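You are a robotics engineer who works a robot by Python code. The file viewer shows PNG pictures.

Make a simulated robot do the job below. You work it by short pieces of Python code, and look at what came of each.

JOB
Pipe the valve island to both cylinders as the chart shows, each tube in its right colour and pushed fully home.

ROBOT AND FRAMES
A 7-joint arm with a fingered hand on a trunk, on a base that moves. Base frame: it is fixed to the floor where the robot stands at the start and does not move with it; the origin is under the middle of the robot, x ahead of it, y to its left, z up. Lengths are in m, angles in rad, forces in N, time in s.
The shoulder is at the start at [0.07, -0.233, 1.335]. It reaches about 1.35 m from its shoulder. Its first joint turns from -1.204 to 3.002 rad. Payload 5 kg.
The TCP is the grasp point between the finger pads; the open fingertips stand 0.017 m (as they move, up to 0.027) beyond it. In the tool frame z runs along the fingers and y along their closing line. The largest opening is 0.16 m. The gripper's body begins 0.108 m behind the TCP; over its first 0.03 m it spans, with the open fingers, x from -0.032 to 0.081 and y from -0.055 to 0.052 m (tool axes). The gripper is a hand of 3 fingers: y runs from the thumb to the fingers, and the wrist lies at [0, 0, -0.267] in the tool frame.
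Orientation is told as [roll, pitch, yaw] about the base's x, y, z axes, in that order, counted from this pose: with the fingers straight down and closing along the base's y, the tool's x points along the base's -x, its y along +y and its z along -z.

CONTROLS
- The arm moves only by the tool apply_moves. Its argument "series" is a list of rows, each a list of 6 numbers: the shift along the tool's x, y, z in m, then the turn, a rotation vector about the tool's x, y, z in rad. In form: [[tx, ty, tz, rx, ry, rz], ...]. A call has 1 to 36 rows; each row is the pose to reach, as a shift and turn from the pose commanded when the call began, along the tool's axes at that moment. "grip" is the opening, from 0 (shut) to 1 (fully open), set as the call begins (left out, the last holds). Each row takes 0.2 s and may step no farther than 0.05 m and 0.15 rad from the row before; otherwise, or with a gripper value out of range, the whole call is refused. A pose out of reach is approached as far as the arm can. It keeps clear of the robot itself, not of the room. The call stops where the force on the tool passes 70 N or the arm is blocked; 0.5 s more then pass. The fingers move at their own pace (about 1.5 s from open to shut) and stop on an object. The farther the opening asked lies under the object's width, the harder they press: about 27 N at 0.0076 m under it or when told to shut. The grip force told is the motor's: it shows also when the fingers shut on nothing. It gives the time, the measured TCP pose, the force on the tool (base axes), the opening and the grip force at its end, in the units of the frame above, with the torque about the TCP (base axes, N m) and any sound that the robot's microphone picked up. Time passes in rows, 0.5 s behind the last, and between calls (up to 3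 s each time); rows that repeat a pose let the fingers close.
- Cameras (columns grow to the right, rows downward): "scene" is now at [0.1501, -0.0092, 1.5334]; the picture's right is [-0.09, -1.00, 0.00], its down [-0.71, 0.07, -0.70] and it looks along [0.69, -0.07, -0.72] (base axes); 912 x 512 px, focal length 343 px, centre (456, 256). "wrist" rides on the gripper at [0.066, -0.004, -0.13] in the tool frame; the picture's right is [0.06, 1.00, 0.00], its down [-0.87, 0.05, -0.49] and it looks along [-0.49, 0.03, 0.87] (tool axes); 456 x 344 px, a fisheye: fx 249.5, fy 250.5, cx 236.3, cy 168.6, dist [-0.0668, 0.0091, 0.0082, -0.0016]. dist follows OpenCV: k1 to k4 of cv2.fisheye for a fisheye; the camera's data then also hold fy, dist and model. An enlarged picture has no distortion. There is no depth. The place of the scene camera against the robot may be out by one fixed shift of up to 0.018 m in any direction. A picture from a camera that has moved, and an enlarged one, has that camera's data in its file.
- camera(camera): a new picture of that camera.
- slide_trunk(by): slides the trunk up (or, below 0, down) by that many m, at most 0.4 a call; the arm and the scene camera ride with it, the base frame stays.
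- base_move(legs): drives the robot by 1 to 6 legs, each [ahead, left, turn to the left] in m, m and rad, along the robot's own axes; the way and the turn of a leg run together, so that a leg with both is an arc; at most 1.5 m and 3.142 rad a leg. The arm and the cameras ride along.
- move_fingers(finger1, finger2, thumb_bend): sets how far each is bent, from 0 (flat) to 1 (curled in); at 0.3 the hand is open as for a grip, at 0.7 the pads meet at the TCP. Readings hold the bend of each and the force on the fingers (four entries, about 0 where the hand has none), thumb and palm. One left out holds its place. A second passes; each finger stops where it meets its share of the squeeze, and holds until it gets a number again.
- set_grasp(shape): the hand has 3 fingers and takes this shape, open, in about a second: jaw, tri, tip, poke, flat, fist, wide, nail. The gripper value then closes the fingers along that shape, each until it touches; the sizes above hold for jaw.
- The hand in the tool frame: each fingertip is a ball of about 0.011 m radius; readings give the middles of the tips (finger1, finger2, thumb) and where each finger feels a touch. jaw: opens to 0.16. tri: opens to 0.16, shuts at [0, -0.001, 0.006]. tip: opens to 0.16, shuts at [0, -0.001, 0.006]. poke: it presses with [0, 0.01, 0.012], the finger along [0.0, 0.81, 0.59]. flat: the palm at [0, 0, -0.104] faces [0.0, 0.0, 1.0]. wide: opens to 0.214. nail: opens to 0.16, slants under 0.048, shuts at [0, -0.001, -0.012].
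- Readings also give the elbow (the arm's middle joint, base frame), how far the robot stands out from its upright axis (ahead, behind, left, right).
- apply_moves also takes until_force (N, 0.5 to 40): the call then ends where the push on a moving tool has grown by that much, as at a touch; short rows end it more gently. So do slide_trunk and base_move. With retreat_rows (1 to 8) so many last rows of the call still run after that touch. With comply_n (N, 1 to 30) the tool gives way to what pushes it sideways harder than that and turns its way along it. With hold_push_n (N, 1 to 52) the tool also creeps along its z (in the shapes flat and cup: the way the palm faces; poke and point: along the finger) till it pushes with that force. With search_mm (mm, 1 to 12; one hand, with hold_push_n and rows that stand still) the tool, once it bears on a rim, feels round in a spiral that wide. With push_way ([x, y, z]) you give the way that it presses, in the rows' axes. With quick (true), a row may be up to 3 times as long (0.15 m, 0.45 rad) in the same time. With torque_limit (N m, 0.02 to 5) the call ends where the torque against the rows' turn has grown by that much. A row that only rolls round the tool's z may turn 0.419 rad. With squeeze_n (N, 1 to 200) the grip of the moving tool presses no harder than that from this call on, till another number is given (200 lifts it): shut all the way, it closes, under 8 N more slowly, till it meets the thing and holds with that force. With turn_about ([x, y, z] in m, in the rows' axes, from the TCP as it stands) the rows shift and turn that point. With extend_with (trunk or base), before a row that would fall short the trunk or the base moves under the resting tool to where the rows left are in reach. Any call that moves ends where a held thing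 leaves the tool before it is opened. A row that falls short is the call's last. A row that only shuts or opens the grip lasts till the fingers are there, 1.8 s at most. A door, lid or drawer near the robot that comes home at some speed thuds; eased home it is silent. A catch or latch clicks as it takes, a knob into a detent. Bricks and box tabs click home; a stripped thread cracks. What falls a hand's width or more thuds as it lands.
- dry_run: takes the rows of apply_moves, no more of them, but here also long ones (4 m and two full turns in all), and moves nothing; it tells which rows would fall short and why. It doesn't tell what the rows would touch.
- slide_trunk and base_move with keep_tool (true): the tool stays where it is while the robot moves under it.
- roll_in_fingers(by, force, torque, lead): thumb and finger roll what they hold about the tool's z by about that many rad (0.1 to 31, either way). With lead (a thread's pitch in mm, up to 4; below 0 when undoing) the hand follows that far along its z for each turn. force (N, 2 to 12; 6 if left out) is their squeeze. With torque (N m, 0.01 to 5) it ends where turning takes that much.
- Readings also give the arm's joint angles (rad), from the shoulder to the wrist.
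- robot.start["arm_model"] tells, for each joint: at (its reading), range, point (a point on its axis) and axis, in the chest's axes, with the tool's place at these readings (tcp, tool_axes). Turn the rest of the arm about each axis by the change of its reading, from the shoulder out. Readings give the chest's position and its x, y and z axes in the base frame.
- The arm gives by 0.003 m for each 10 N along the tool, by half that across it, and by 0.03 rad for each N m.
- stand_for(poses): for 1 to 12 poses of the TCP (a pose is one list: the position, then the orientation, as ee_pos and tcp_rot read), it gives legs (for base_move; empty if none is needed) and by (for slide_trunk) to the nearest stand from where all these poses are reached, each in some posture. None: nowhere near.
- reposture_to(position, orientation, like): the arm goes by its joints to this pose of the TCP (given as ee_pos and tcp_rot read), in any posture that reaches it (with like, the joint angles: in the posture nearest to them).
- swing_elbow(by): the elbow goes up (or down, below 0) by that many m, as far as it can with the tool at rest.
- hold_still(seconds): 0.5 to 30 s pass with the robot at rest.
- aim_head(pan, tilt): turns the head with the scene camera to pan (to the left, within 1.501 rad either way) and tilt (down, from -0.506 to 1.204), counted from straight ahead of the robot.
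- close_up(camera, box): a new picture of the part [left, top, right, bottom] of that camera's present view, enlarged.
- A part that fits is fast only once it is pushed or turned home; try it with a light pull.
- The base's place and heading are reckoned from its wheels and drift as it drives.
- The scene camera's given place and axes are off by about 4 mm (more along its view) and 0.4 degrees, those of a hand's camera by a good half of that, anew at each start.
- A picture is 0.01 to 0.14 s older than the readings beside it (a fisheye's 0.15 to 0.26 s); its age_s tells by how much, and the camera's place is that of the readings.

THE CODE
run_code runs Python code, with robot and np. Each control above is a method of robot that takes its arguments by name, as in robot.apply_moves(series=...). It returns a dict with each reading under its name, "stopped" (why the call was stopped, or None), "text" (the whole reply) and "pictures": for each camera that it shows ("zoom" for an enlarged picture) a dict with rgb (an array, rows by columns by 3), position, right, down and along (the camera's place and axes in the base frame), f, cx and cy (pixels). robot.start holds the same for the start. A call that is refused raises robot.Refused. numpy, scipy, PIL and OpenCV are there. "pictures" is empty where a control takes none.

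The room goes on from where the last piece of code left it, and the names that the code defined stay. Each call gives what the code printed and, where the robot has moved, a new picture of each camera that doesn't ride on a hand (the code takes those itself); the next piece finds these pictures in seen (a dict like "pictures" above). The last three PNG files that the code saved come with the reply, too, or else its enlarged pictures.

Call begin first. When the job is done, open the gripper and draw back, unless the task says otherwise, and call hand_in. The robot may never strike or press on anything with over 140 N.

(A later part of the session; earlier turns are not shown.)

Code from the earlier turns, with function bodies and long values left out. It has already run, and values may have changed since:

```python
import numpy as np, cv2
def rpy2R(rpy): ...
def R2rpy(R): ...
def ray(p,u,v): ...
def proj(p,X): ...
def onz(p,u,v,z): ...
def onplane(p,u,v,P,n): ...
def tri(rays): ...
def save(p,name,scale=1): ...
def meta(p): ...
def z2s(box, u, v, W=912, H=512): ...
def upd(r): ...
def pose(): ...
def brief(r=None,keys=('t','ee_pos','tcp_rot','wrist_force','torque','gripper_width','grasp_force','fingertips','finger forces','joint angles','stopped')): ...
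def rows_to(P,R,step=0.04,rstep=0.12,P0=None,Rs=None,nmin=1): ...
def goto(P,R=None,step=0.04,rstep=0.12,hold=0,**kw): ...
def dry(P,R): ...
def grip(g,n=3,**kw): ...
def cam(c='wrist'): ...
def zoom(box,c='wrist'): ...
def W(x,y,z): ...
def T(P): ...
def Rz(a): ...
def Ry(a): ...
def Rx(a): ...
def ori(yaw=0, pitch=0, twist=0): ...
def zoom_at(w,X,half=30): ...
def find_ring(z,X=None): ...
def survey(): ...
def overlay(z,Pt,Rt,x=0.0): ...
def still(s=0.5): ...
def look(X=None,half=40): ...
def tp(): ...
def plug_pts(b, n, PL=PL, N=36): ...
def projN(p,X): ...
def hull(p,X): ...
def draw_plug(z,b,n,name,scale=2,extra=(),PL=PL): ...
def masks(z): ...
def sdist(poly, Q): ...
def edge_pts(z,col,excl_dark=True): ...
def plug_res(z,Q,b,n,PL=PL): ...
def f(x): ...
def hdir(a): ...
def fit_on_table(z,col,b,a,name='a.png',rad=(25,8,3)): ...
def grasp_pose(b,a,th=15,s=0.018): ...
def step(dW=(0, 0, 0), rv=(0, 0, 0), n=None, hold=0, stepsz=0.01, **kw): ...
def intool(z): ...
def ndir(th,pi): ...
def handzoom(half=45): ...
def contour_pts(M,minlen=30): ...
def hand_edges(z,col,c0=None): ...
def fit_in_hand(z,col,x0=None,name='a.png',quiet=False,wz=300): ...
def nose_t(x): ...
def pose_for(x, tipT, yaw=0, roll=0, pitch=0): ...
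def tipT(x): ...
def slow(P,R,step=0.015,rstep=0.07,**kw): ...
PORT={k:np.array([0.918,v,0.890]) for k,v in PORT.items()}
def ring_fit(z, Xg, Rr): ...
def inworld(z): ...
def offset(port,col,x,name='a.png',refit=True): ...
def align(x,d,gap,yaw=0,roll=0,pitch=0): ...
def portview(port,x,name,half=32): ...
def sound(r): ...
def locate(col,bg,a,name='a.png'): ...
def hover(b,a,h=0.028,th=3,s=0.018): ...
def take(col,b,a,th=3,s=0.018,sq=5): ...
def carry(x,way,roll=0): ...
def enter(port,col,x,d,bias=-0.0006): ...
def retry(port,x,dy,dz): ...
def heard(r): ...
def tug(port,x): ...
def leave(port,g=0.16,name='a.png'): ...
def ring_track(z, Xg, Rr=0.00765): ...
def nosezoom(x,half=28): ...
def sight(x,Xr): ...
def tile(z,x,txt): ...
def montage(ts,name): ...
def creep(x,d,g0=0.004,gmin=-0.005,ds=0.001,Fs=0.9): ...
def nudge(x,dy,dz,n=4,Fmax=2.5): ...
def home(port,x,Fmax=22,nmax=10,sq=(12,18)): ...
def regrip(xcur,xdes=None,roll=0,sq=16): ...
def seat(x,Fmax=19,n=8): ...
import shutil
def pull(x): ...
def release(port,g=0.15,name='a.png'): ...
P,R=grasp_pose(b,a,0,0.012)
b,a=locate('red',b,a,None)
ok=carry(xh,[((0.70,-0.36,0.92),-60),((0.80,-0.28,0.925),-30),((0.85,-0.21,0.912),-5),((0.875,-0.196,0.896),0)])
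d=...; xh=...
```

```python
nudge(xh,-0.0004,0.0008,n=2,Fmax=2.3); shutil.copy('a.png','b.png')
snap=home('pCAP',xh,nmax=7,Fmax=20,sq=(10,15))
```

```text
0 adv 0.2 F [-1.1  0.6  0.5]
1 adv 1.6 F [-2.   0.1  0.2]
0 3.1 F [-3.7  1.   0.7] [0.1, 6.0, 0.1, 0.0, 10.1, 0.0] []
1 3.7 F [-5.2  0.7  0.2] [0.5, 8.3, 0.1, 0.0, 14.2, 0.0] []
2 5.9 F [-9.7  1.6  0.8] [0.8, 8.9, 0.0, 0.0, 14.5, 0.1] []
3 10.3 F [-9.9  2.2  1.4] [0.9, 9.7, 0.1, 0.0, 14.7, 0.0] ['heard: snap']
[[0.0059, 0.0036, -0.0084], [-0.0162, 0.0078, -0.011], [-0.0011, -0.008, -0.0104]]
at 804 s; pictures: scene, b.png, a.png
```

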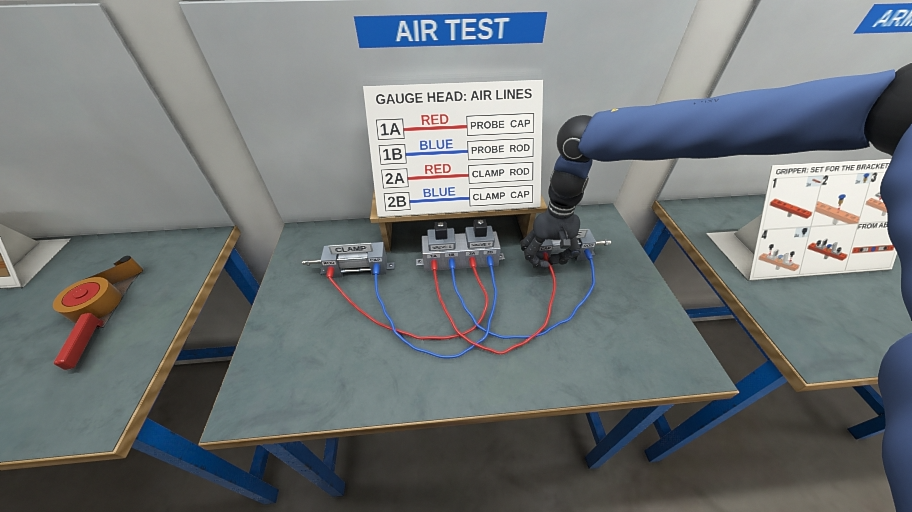

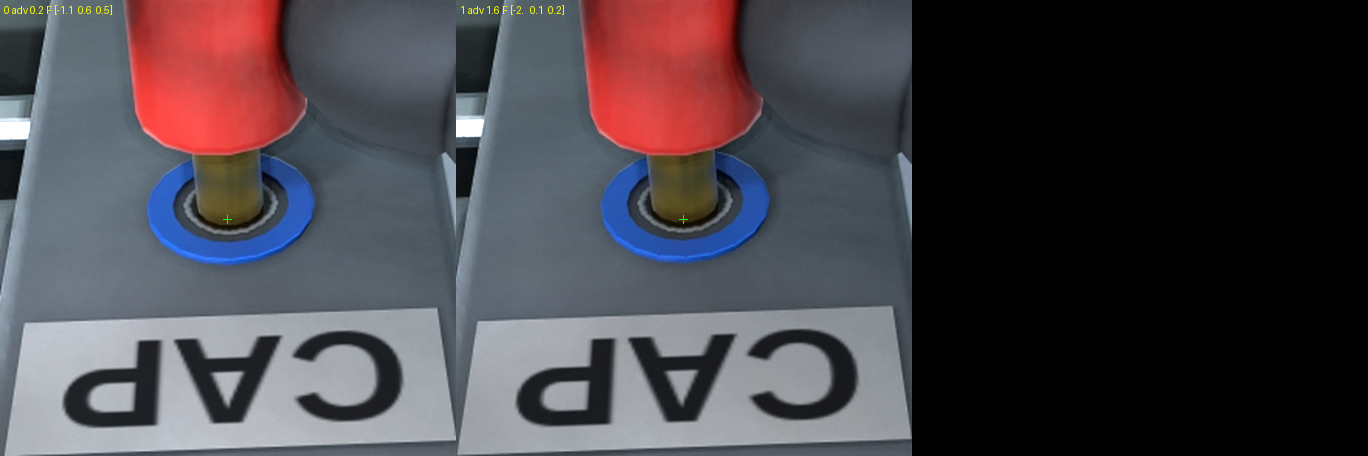

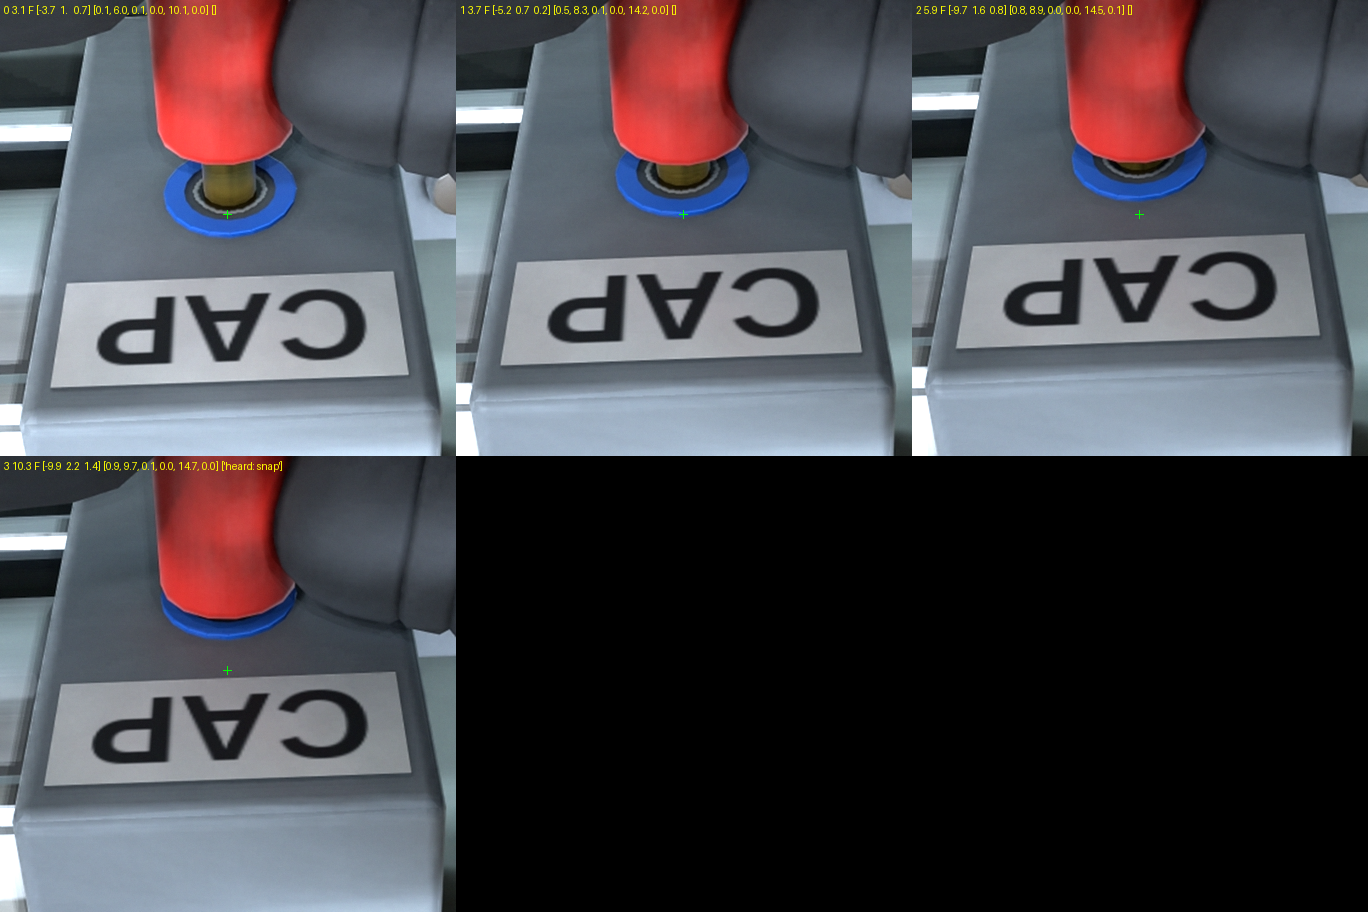

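```python
import inspect
print(xh)
seat(xh,Fmax=16,n=5)
```

```text
[-0.0264 -0.0015 -0.0066 -0.1079 -0.0039]
0 0.3 F [-10.1   1.8   2.6] [1.0, 10.2, 0.0, 0.0, 14.9, 0.0] []
1 0.3 F [-10.9   2.1   1.8] [0.9, 11.6, 0.1, 0.0, 14.5, 0.0] []
2 0.5 F [-14.1   2.    3.3] [1.0, 12.6, 0.0, 0.0, 15.1, 0.0] []
3 0.7 F [-17.2   2.4   4.2] [1.3, 13.3, 0.0, 0.0, 15.3, 0.0] []
[[0.0068, 0.0036, -0.0099], [-0.0182, 0.0117, -0.0106], [0.0, -0.0076, -0.0117]]
at 807 s; pictures: scene, a.png
```

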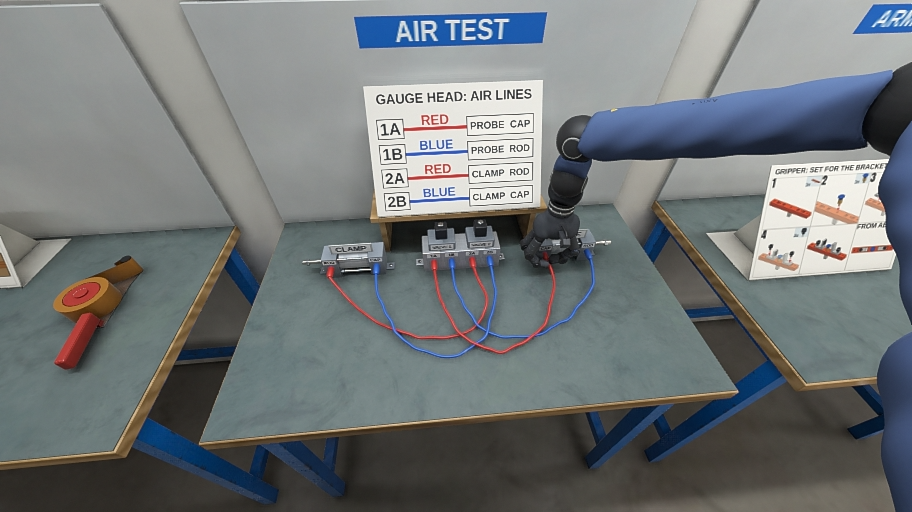

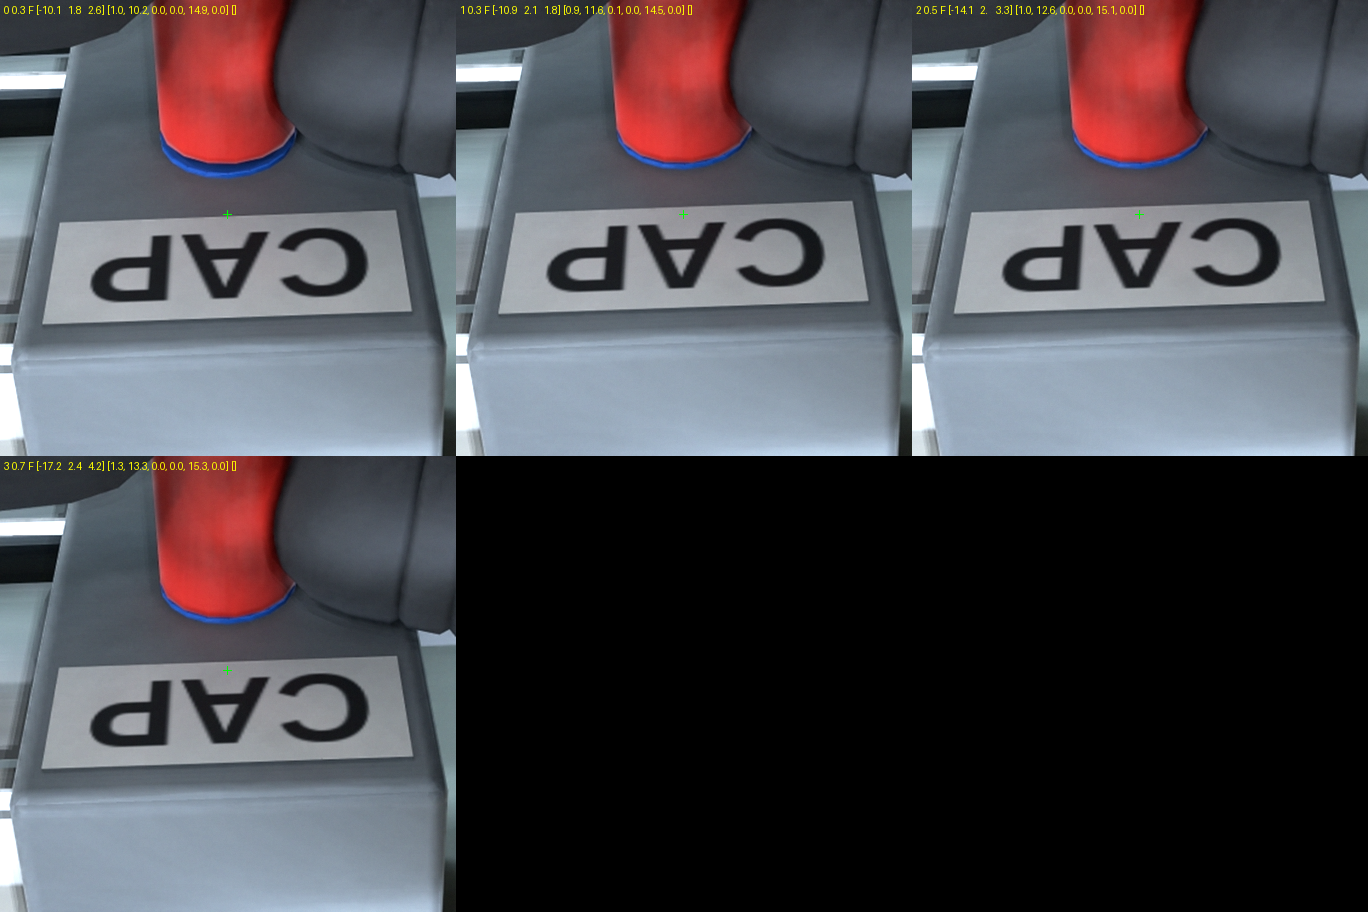

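```python
ok=pull(xh); print(ok)
save(nosezoom(xh,40),'b.png',2)
if ok:
    release('pCAP')
```

```text
pull [5.6586 0.9142 1.17  ] [ 0.9353 -0.1937  0.887 ] []
True
open F [0.0, 0.1, 0.2] [0.0, 0.4, 0.0, 0.0, 0.1, 0.0]
at 818 s; pictures: scene, b.png, a.png
```

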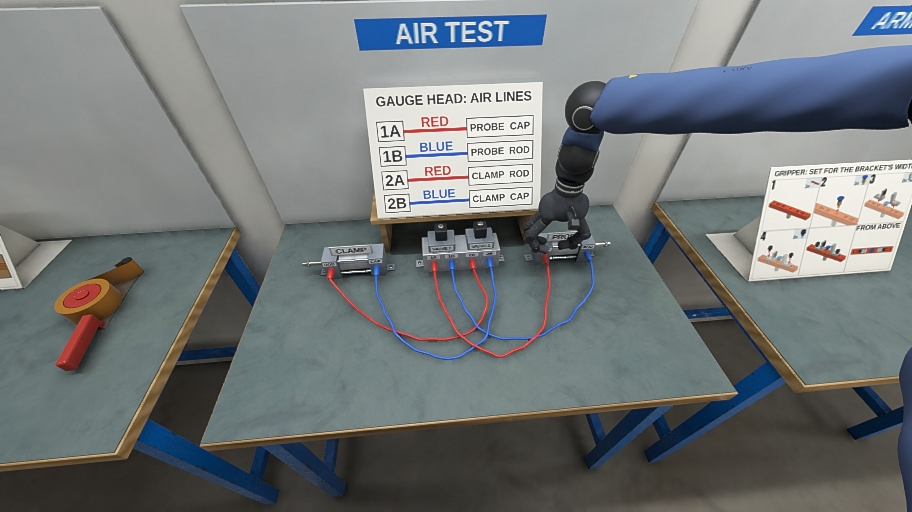

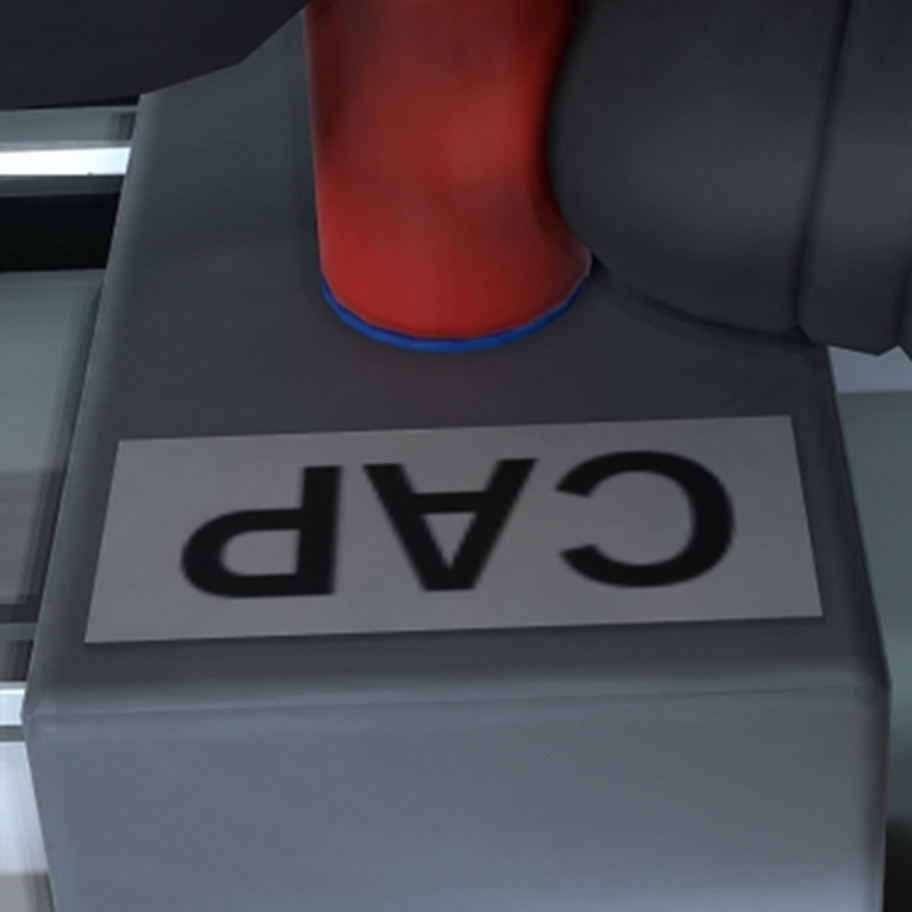

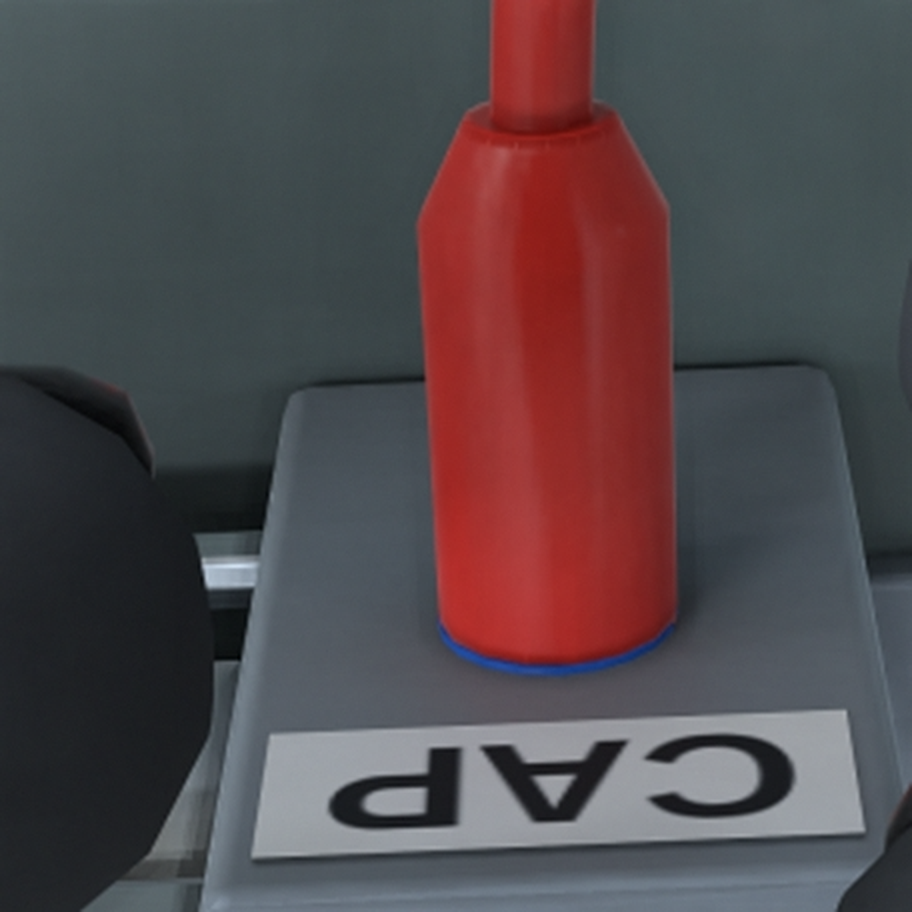

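```python
print(tp())
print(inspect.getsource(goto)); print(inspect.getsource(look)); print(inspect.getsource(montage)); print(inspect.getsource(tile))
P,R=pose(); print(T(P), T(R[:,0]),T(R[:,1]),T(R[:,2]))
```

```text
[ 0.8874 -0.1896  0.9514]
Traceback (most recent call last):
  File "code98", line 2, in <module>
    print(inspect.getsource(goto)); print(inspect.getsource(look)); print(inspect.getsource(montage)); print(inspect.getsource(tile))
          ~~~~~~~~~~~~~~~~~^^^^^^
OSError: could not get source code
at 818 s; pictures: none, as the robot has not moved
```

```python
P,R=pose(); print(T(P), T(R[:,0]),T(R[:,1]),T(R[:,2]))
r=step((-0.01,0,0.03),stepsz=0.015,hold=1); print(r['stopped'],tp())
from PIL import Image, ImageDraw
shots={}
def insp(k):
    r=goto(W(0.875,PORT[k][1],0.98),ori(0,5)); 
    still(0.8)
    z=look(W(*PORT[k])+[-0.008,0,0],24)
    shots[k]=z
    print(k,tp(),None if r is None else r['stopped'])
for k in ['pROD','pCAP']:
    insp(k)
def sheet(keys,name):
    im=Image.new('RGB',(456*min(4,len(keys)),456*((len(keys)+3)//4)))
    for i,k in enumerate(keys):
        t=Image.fromarray(shots[k]['rgb']).resize((456,456),Image.LANCZOS)
        ImageDraw.Draw(t).text((5,5),k,fill=(255,255,0))
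        im.paste(t,(456*(i%4),456*(i//4)))
    im.save(name)
print(PORT.keys())
sheet(['pROD','pCAP'],'a.png')
```

```text
[ 0.8874 -0.1896  0.9514] [-0.9944  0.1058  0.004 ] [0.1058 0.9944 0.002 ] [-0.0038  0.0024 -1.    ]
None [ 0.8781 -0.1902  0.9814]
pROD [ 0.8745 -0.3156  0.9809] None
pCAP [ 0.8741 -0.195   0.9796] None
dict_keys(['cROD', 'cCAP', '1A', '1B', '2A', '2B', 'pCAP', 'pROD'])
at 823 s; pictures: scene, a.png
```

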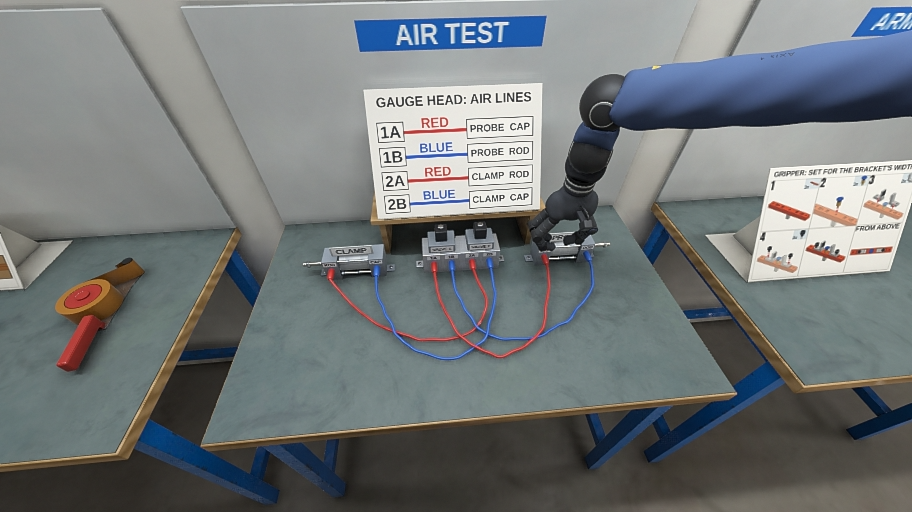

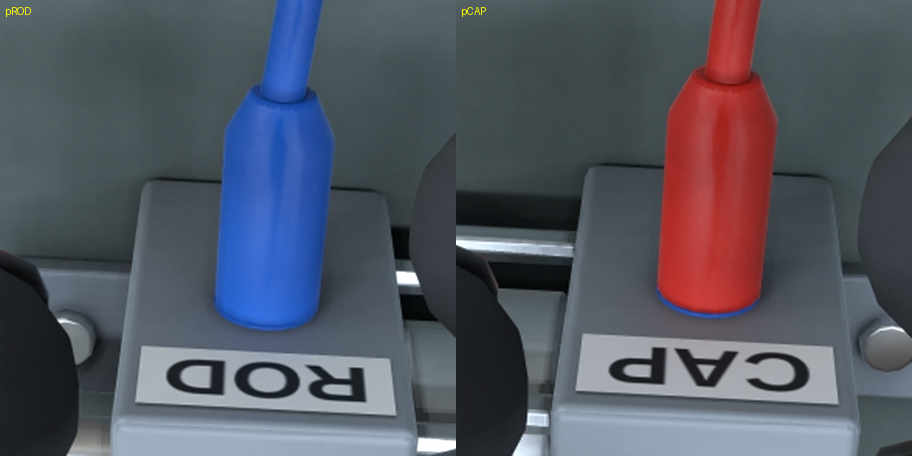

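```python
for k in ['2B','2A','1B','1A','cCAP','cROD']:
    insp(k)
sheet(['pROD','pCAP','2B','2A','1B','1A','cCAP','cROD'],'a.png')
```

```text
2B [ 0.8764 -0.0406  0.9783] None
2A [0.875  0.0106 0.9808] None
1B [0.8749 0.065  0.9796] None
1A [0.8751 0.1154 0.9815] None
cCAP [0.8747 0.2656 0.9805] None
cROD [0.874  0.389  0.9783] None
at 834 s; pictures: scene, a.png
```

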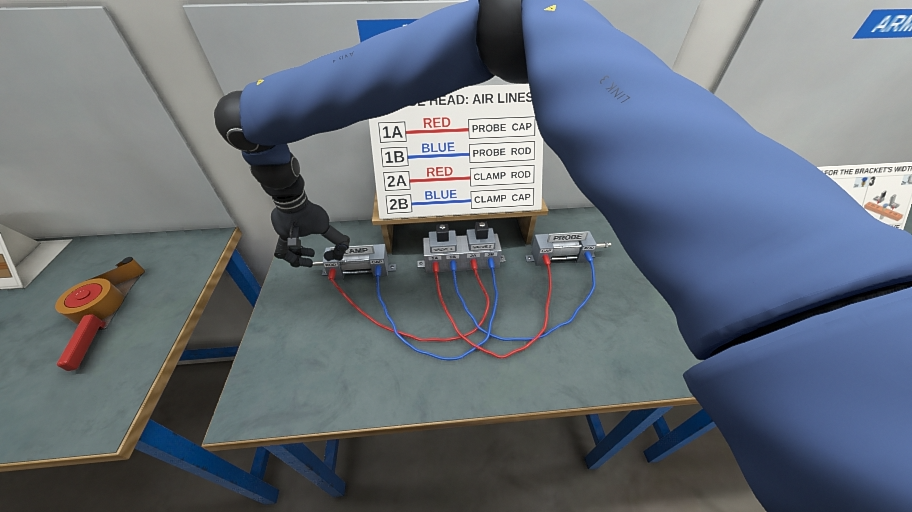

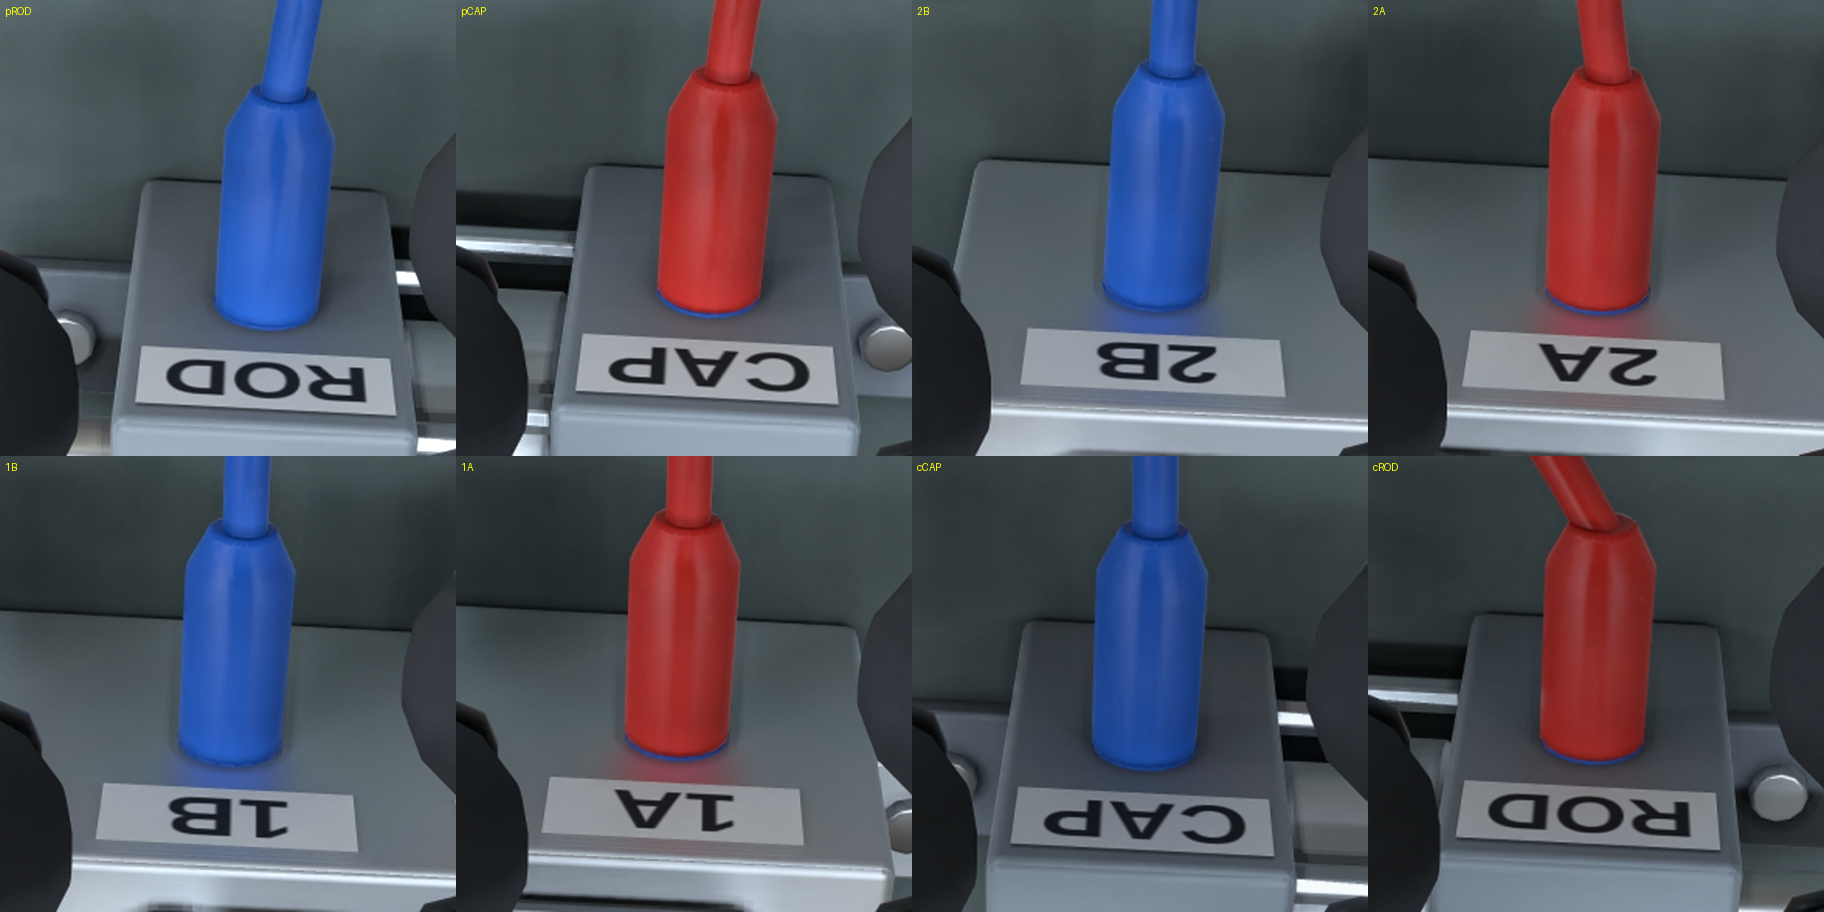

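```python
im=Image.new('RGB',(1400,800))
for i,k in enumerate(['pCAP','2A','1A','cROD']):
    a=shots[k]['rgb'].astype(float); H=a.shape[0]
    red=(a[...,0]>1.8*a[...,1])&(a[...,0]>1.8*a[...,2])&(a[...,0]>100)
    rows=np.where(red.sum(1)>H*0.08)[0]; y1=rows.max(); xs=np.where(red[y1-int(H*0.04)])[0]; xc=int(xs.mean())
    prof=a[y1-10:y1+30,xc-10:xc+10].mean(1)
    bl=np.where(prof[:,2]>1.35*prof[:,0])[0]
    print(k,H,y1,xc,'plug width px',xs.max()-xs.min(),'blue band px',len(bl))
    t=Image.fromarray(shots[k]['rgb']).crop((xc-140,y1-100,xc+140,y1+60)).resize((700,400),Image.LANCZOS)
    ImageDraw.Draw(t).text((5,5),k,fill=(255,255,0)); im.paste(t,(700*(i%2),400*(i//2)))
im.save('a.png')
```

```text
pCAP 456 310 254 plug width px 98 blue band px 5
2A 456 308 229 plug width px 97 blue band px 4
1A 456 298 221 plug width px 98 blue band px 4
cROD 456 301 224 plug width px 98 blue band px 5
at 834 s; pictures: a.png
```

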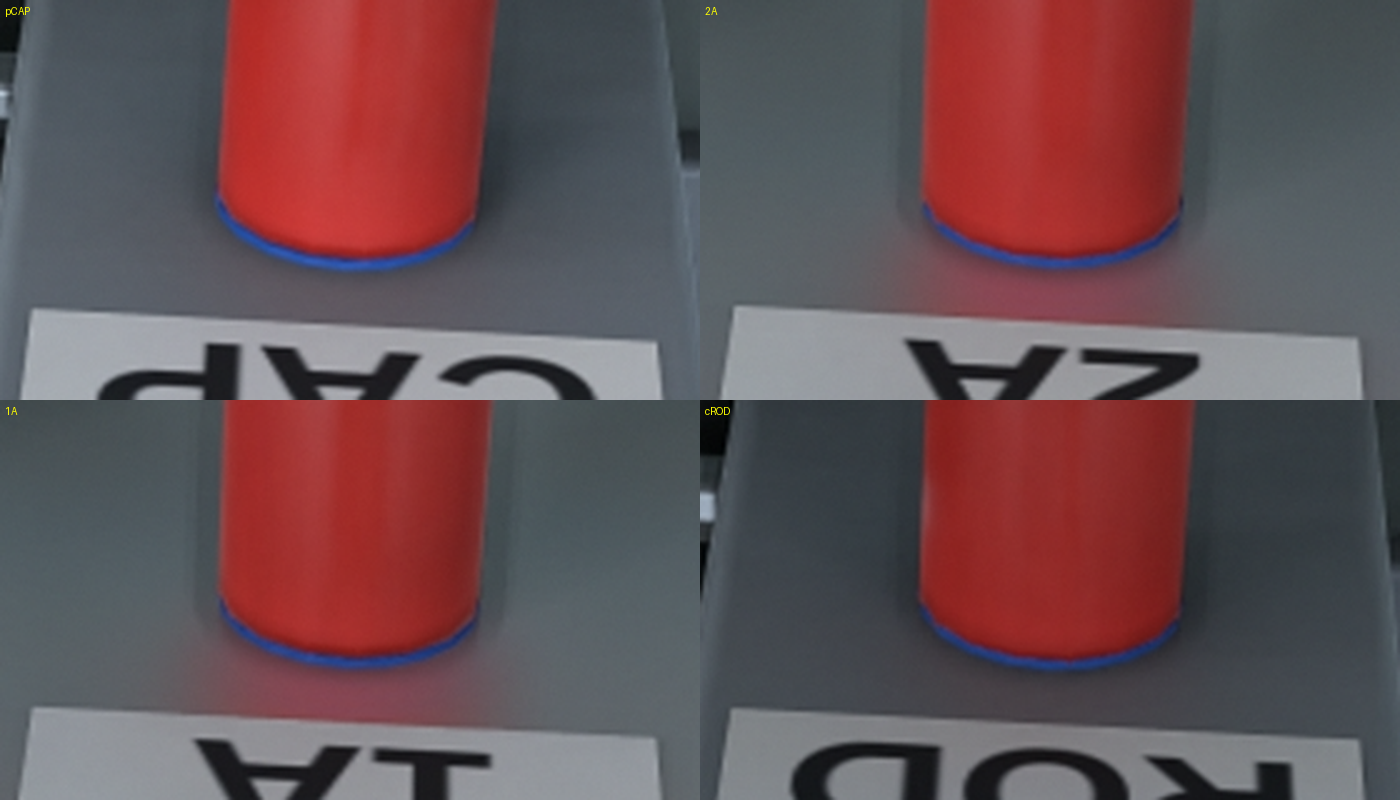

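```python
r=goto(W(0.78,0.30,1.08),ori(0,0)); print(tp(),r['stopped'])
r=goto(W(0.72,-0.10,1.10),ori(0,0)); print(tp(),r['stopped'])
r=goto(W(0.66,-0.36,1.10),ori(0,0),grip=1.0); print(tp(),r['stopped'])
still(2.0); brief()
z=robot.close_up(camera='scene',box=[295,75,625,375])['pictures']['zoom']; save(z,'a.png',1)
z=robot.close_up(camera='scene',box=[375,250,565,370])['pictures']['zoom']; save(z,'b.png',1)
```

```text
[0.7815 0.297  1.0783] None
[ 0.7178 -0.0987  1.1013] None
[ 0.6587 -0.3591  1.0988] None
t=843.7 | ee_pos=[0.6043, -0.4443, 1.0987] | tcp_rot=[0.007, 0.005, -0.135] | wrist_force=[-1.2, -0.6, 0.4] | torque=[0.02, 0.0, 0.03] | gripper_width=0.1594 | grasp_force=0.2 | fingertips=[[0.0153, 0.0902, 0.005], [-0.0155, 0.0903, 0.0066], [0.0002, -0.0921, 0.0054]] | finger forces=[0.1, 0.1, 0.0, 0.0, 0.1, 0.0] | joint angles=[2.45, 1.302, -2.402, 2.255, -1.464, 0.182, 0.871] | stopped=None
at 844 s; pictures: scene, a.png, b.png
```

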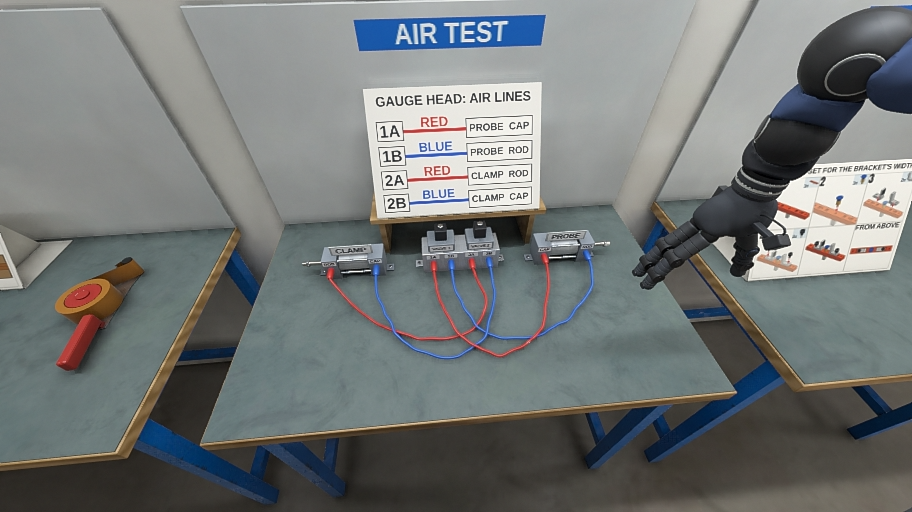

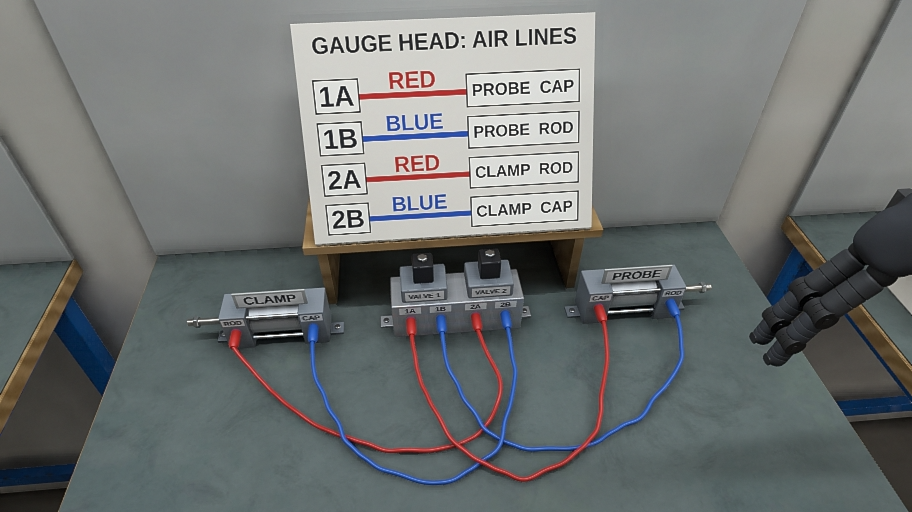

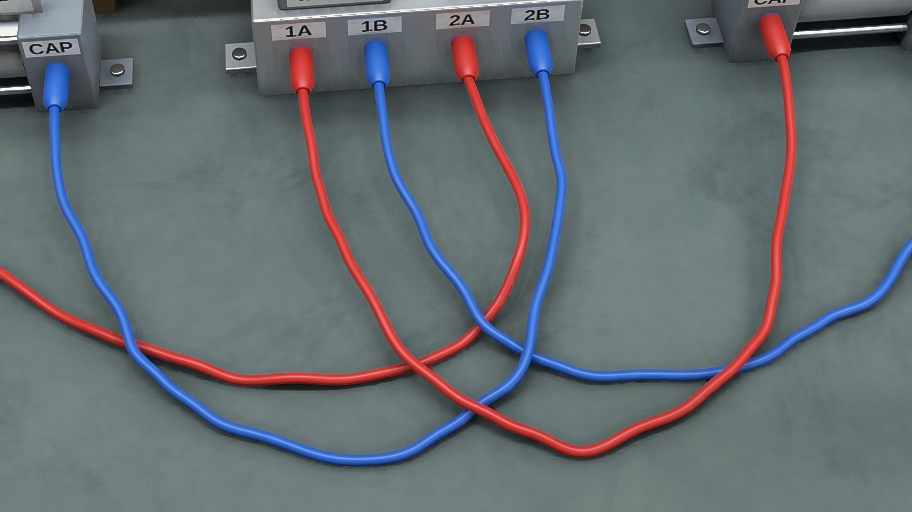

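Request:
hand_in()

```text
Handed in.
```

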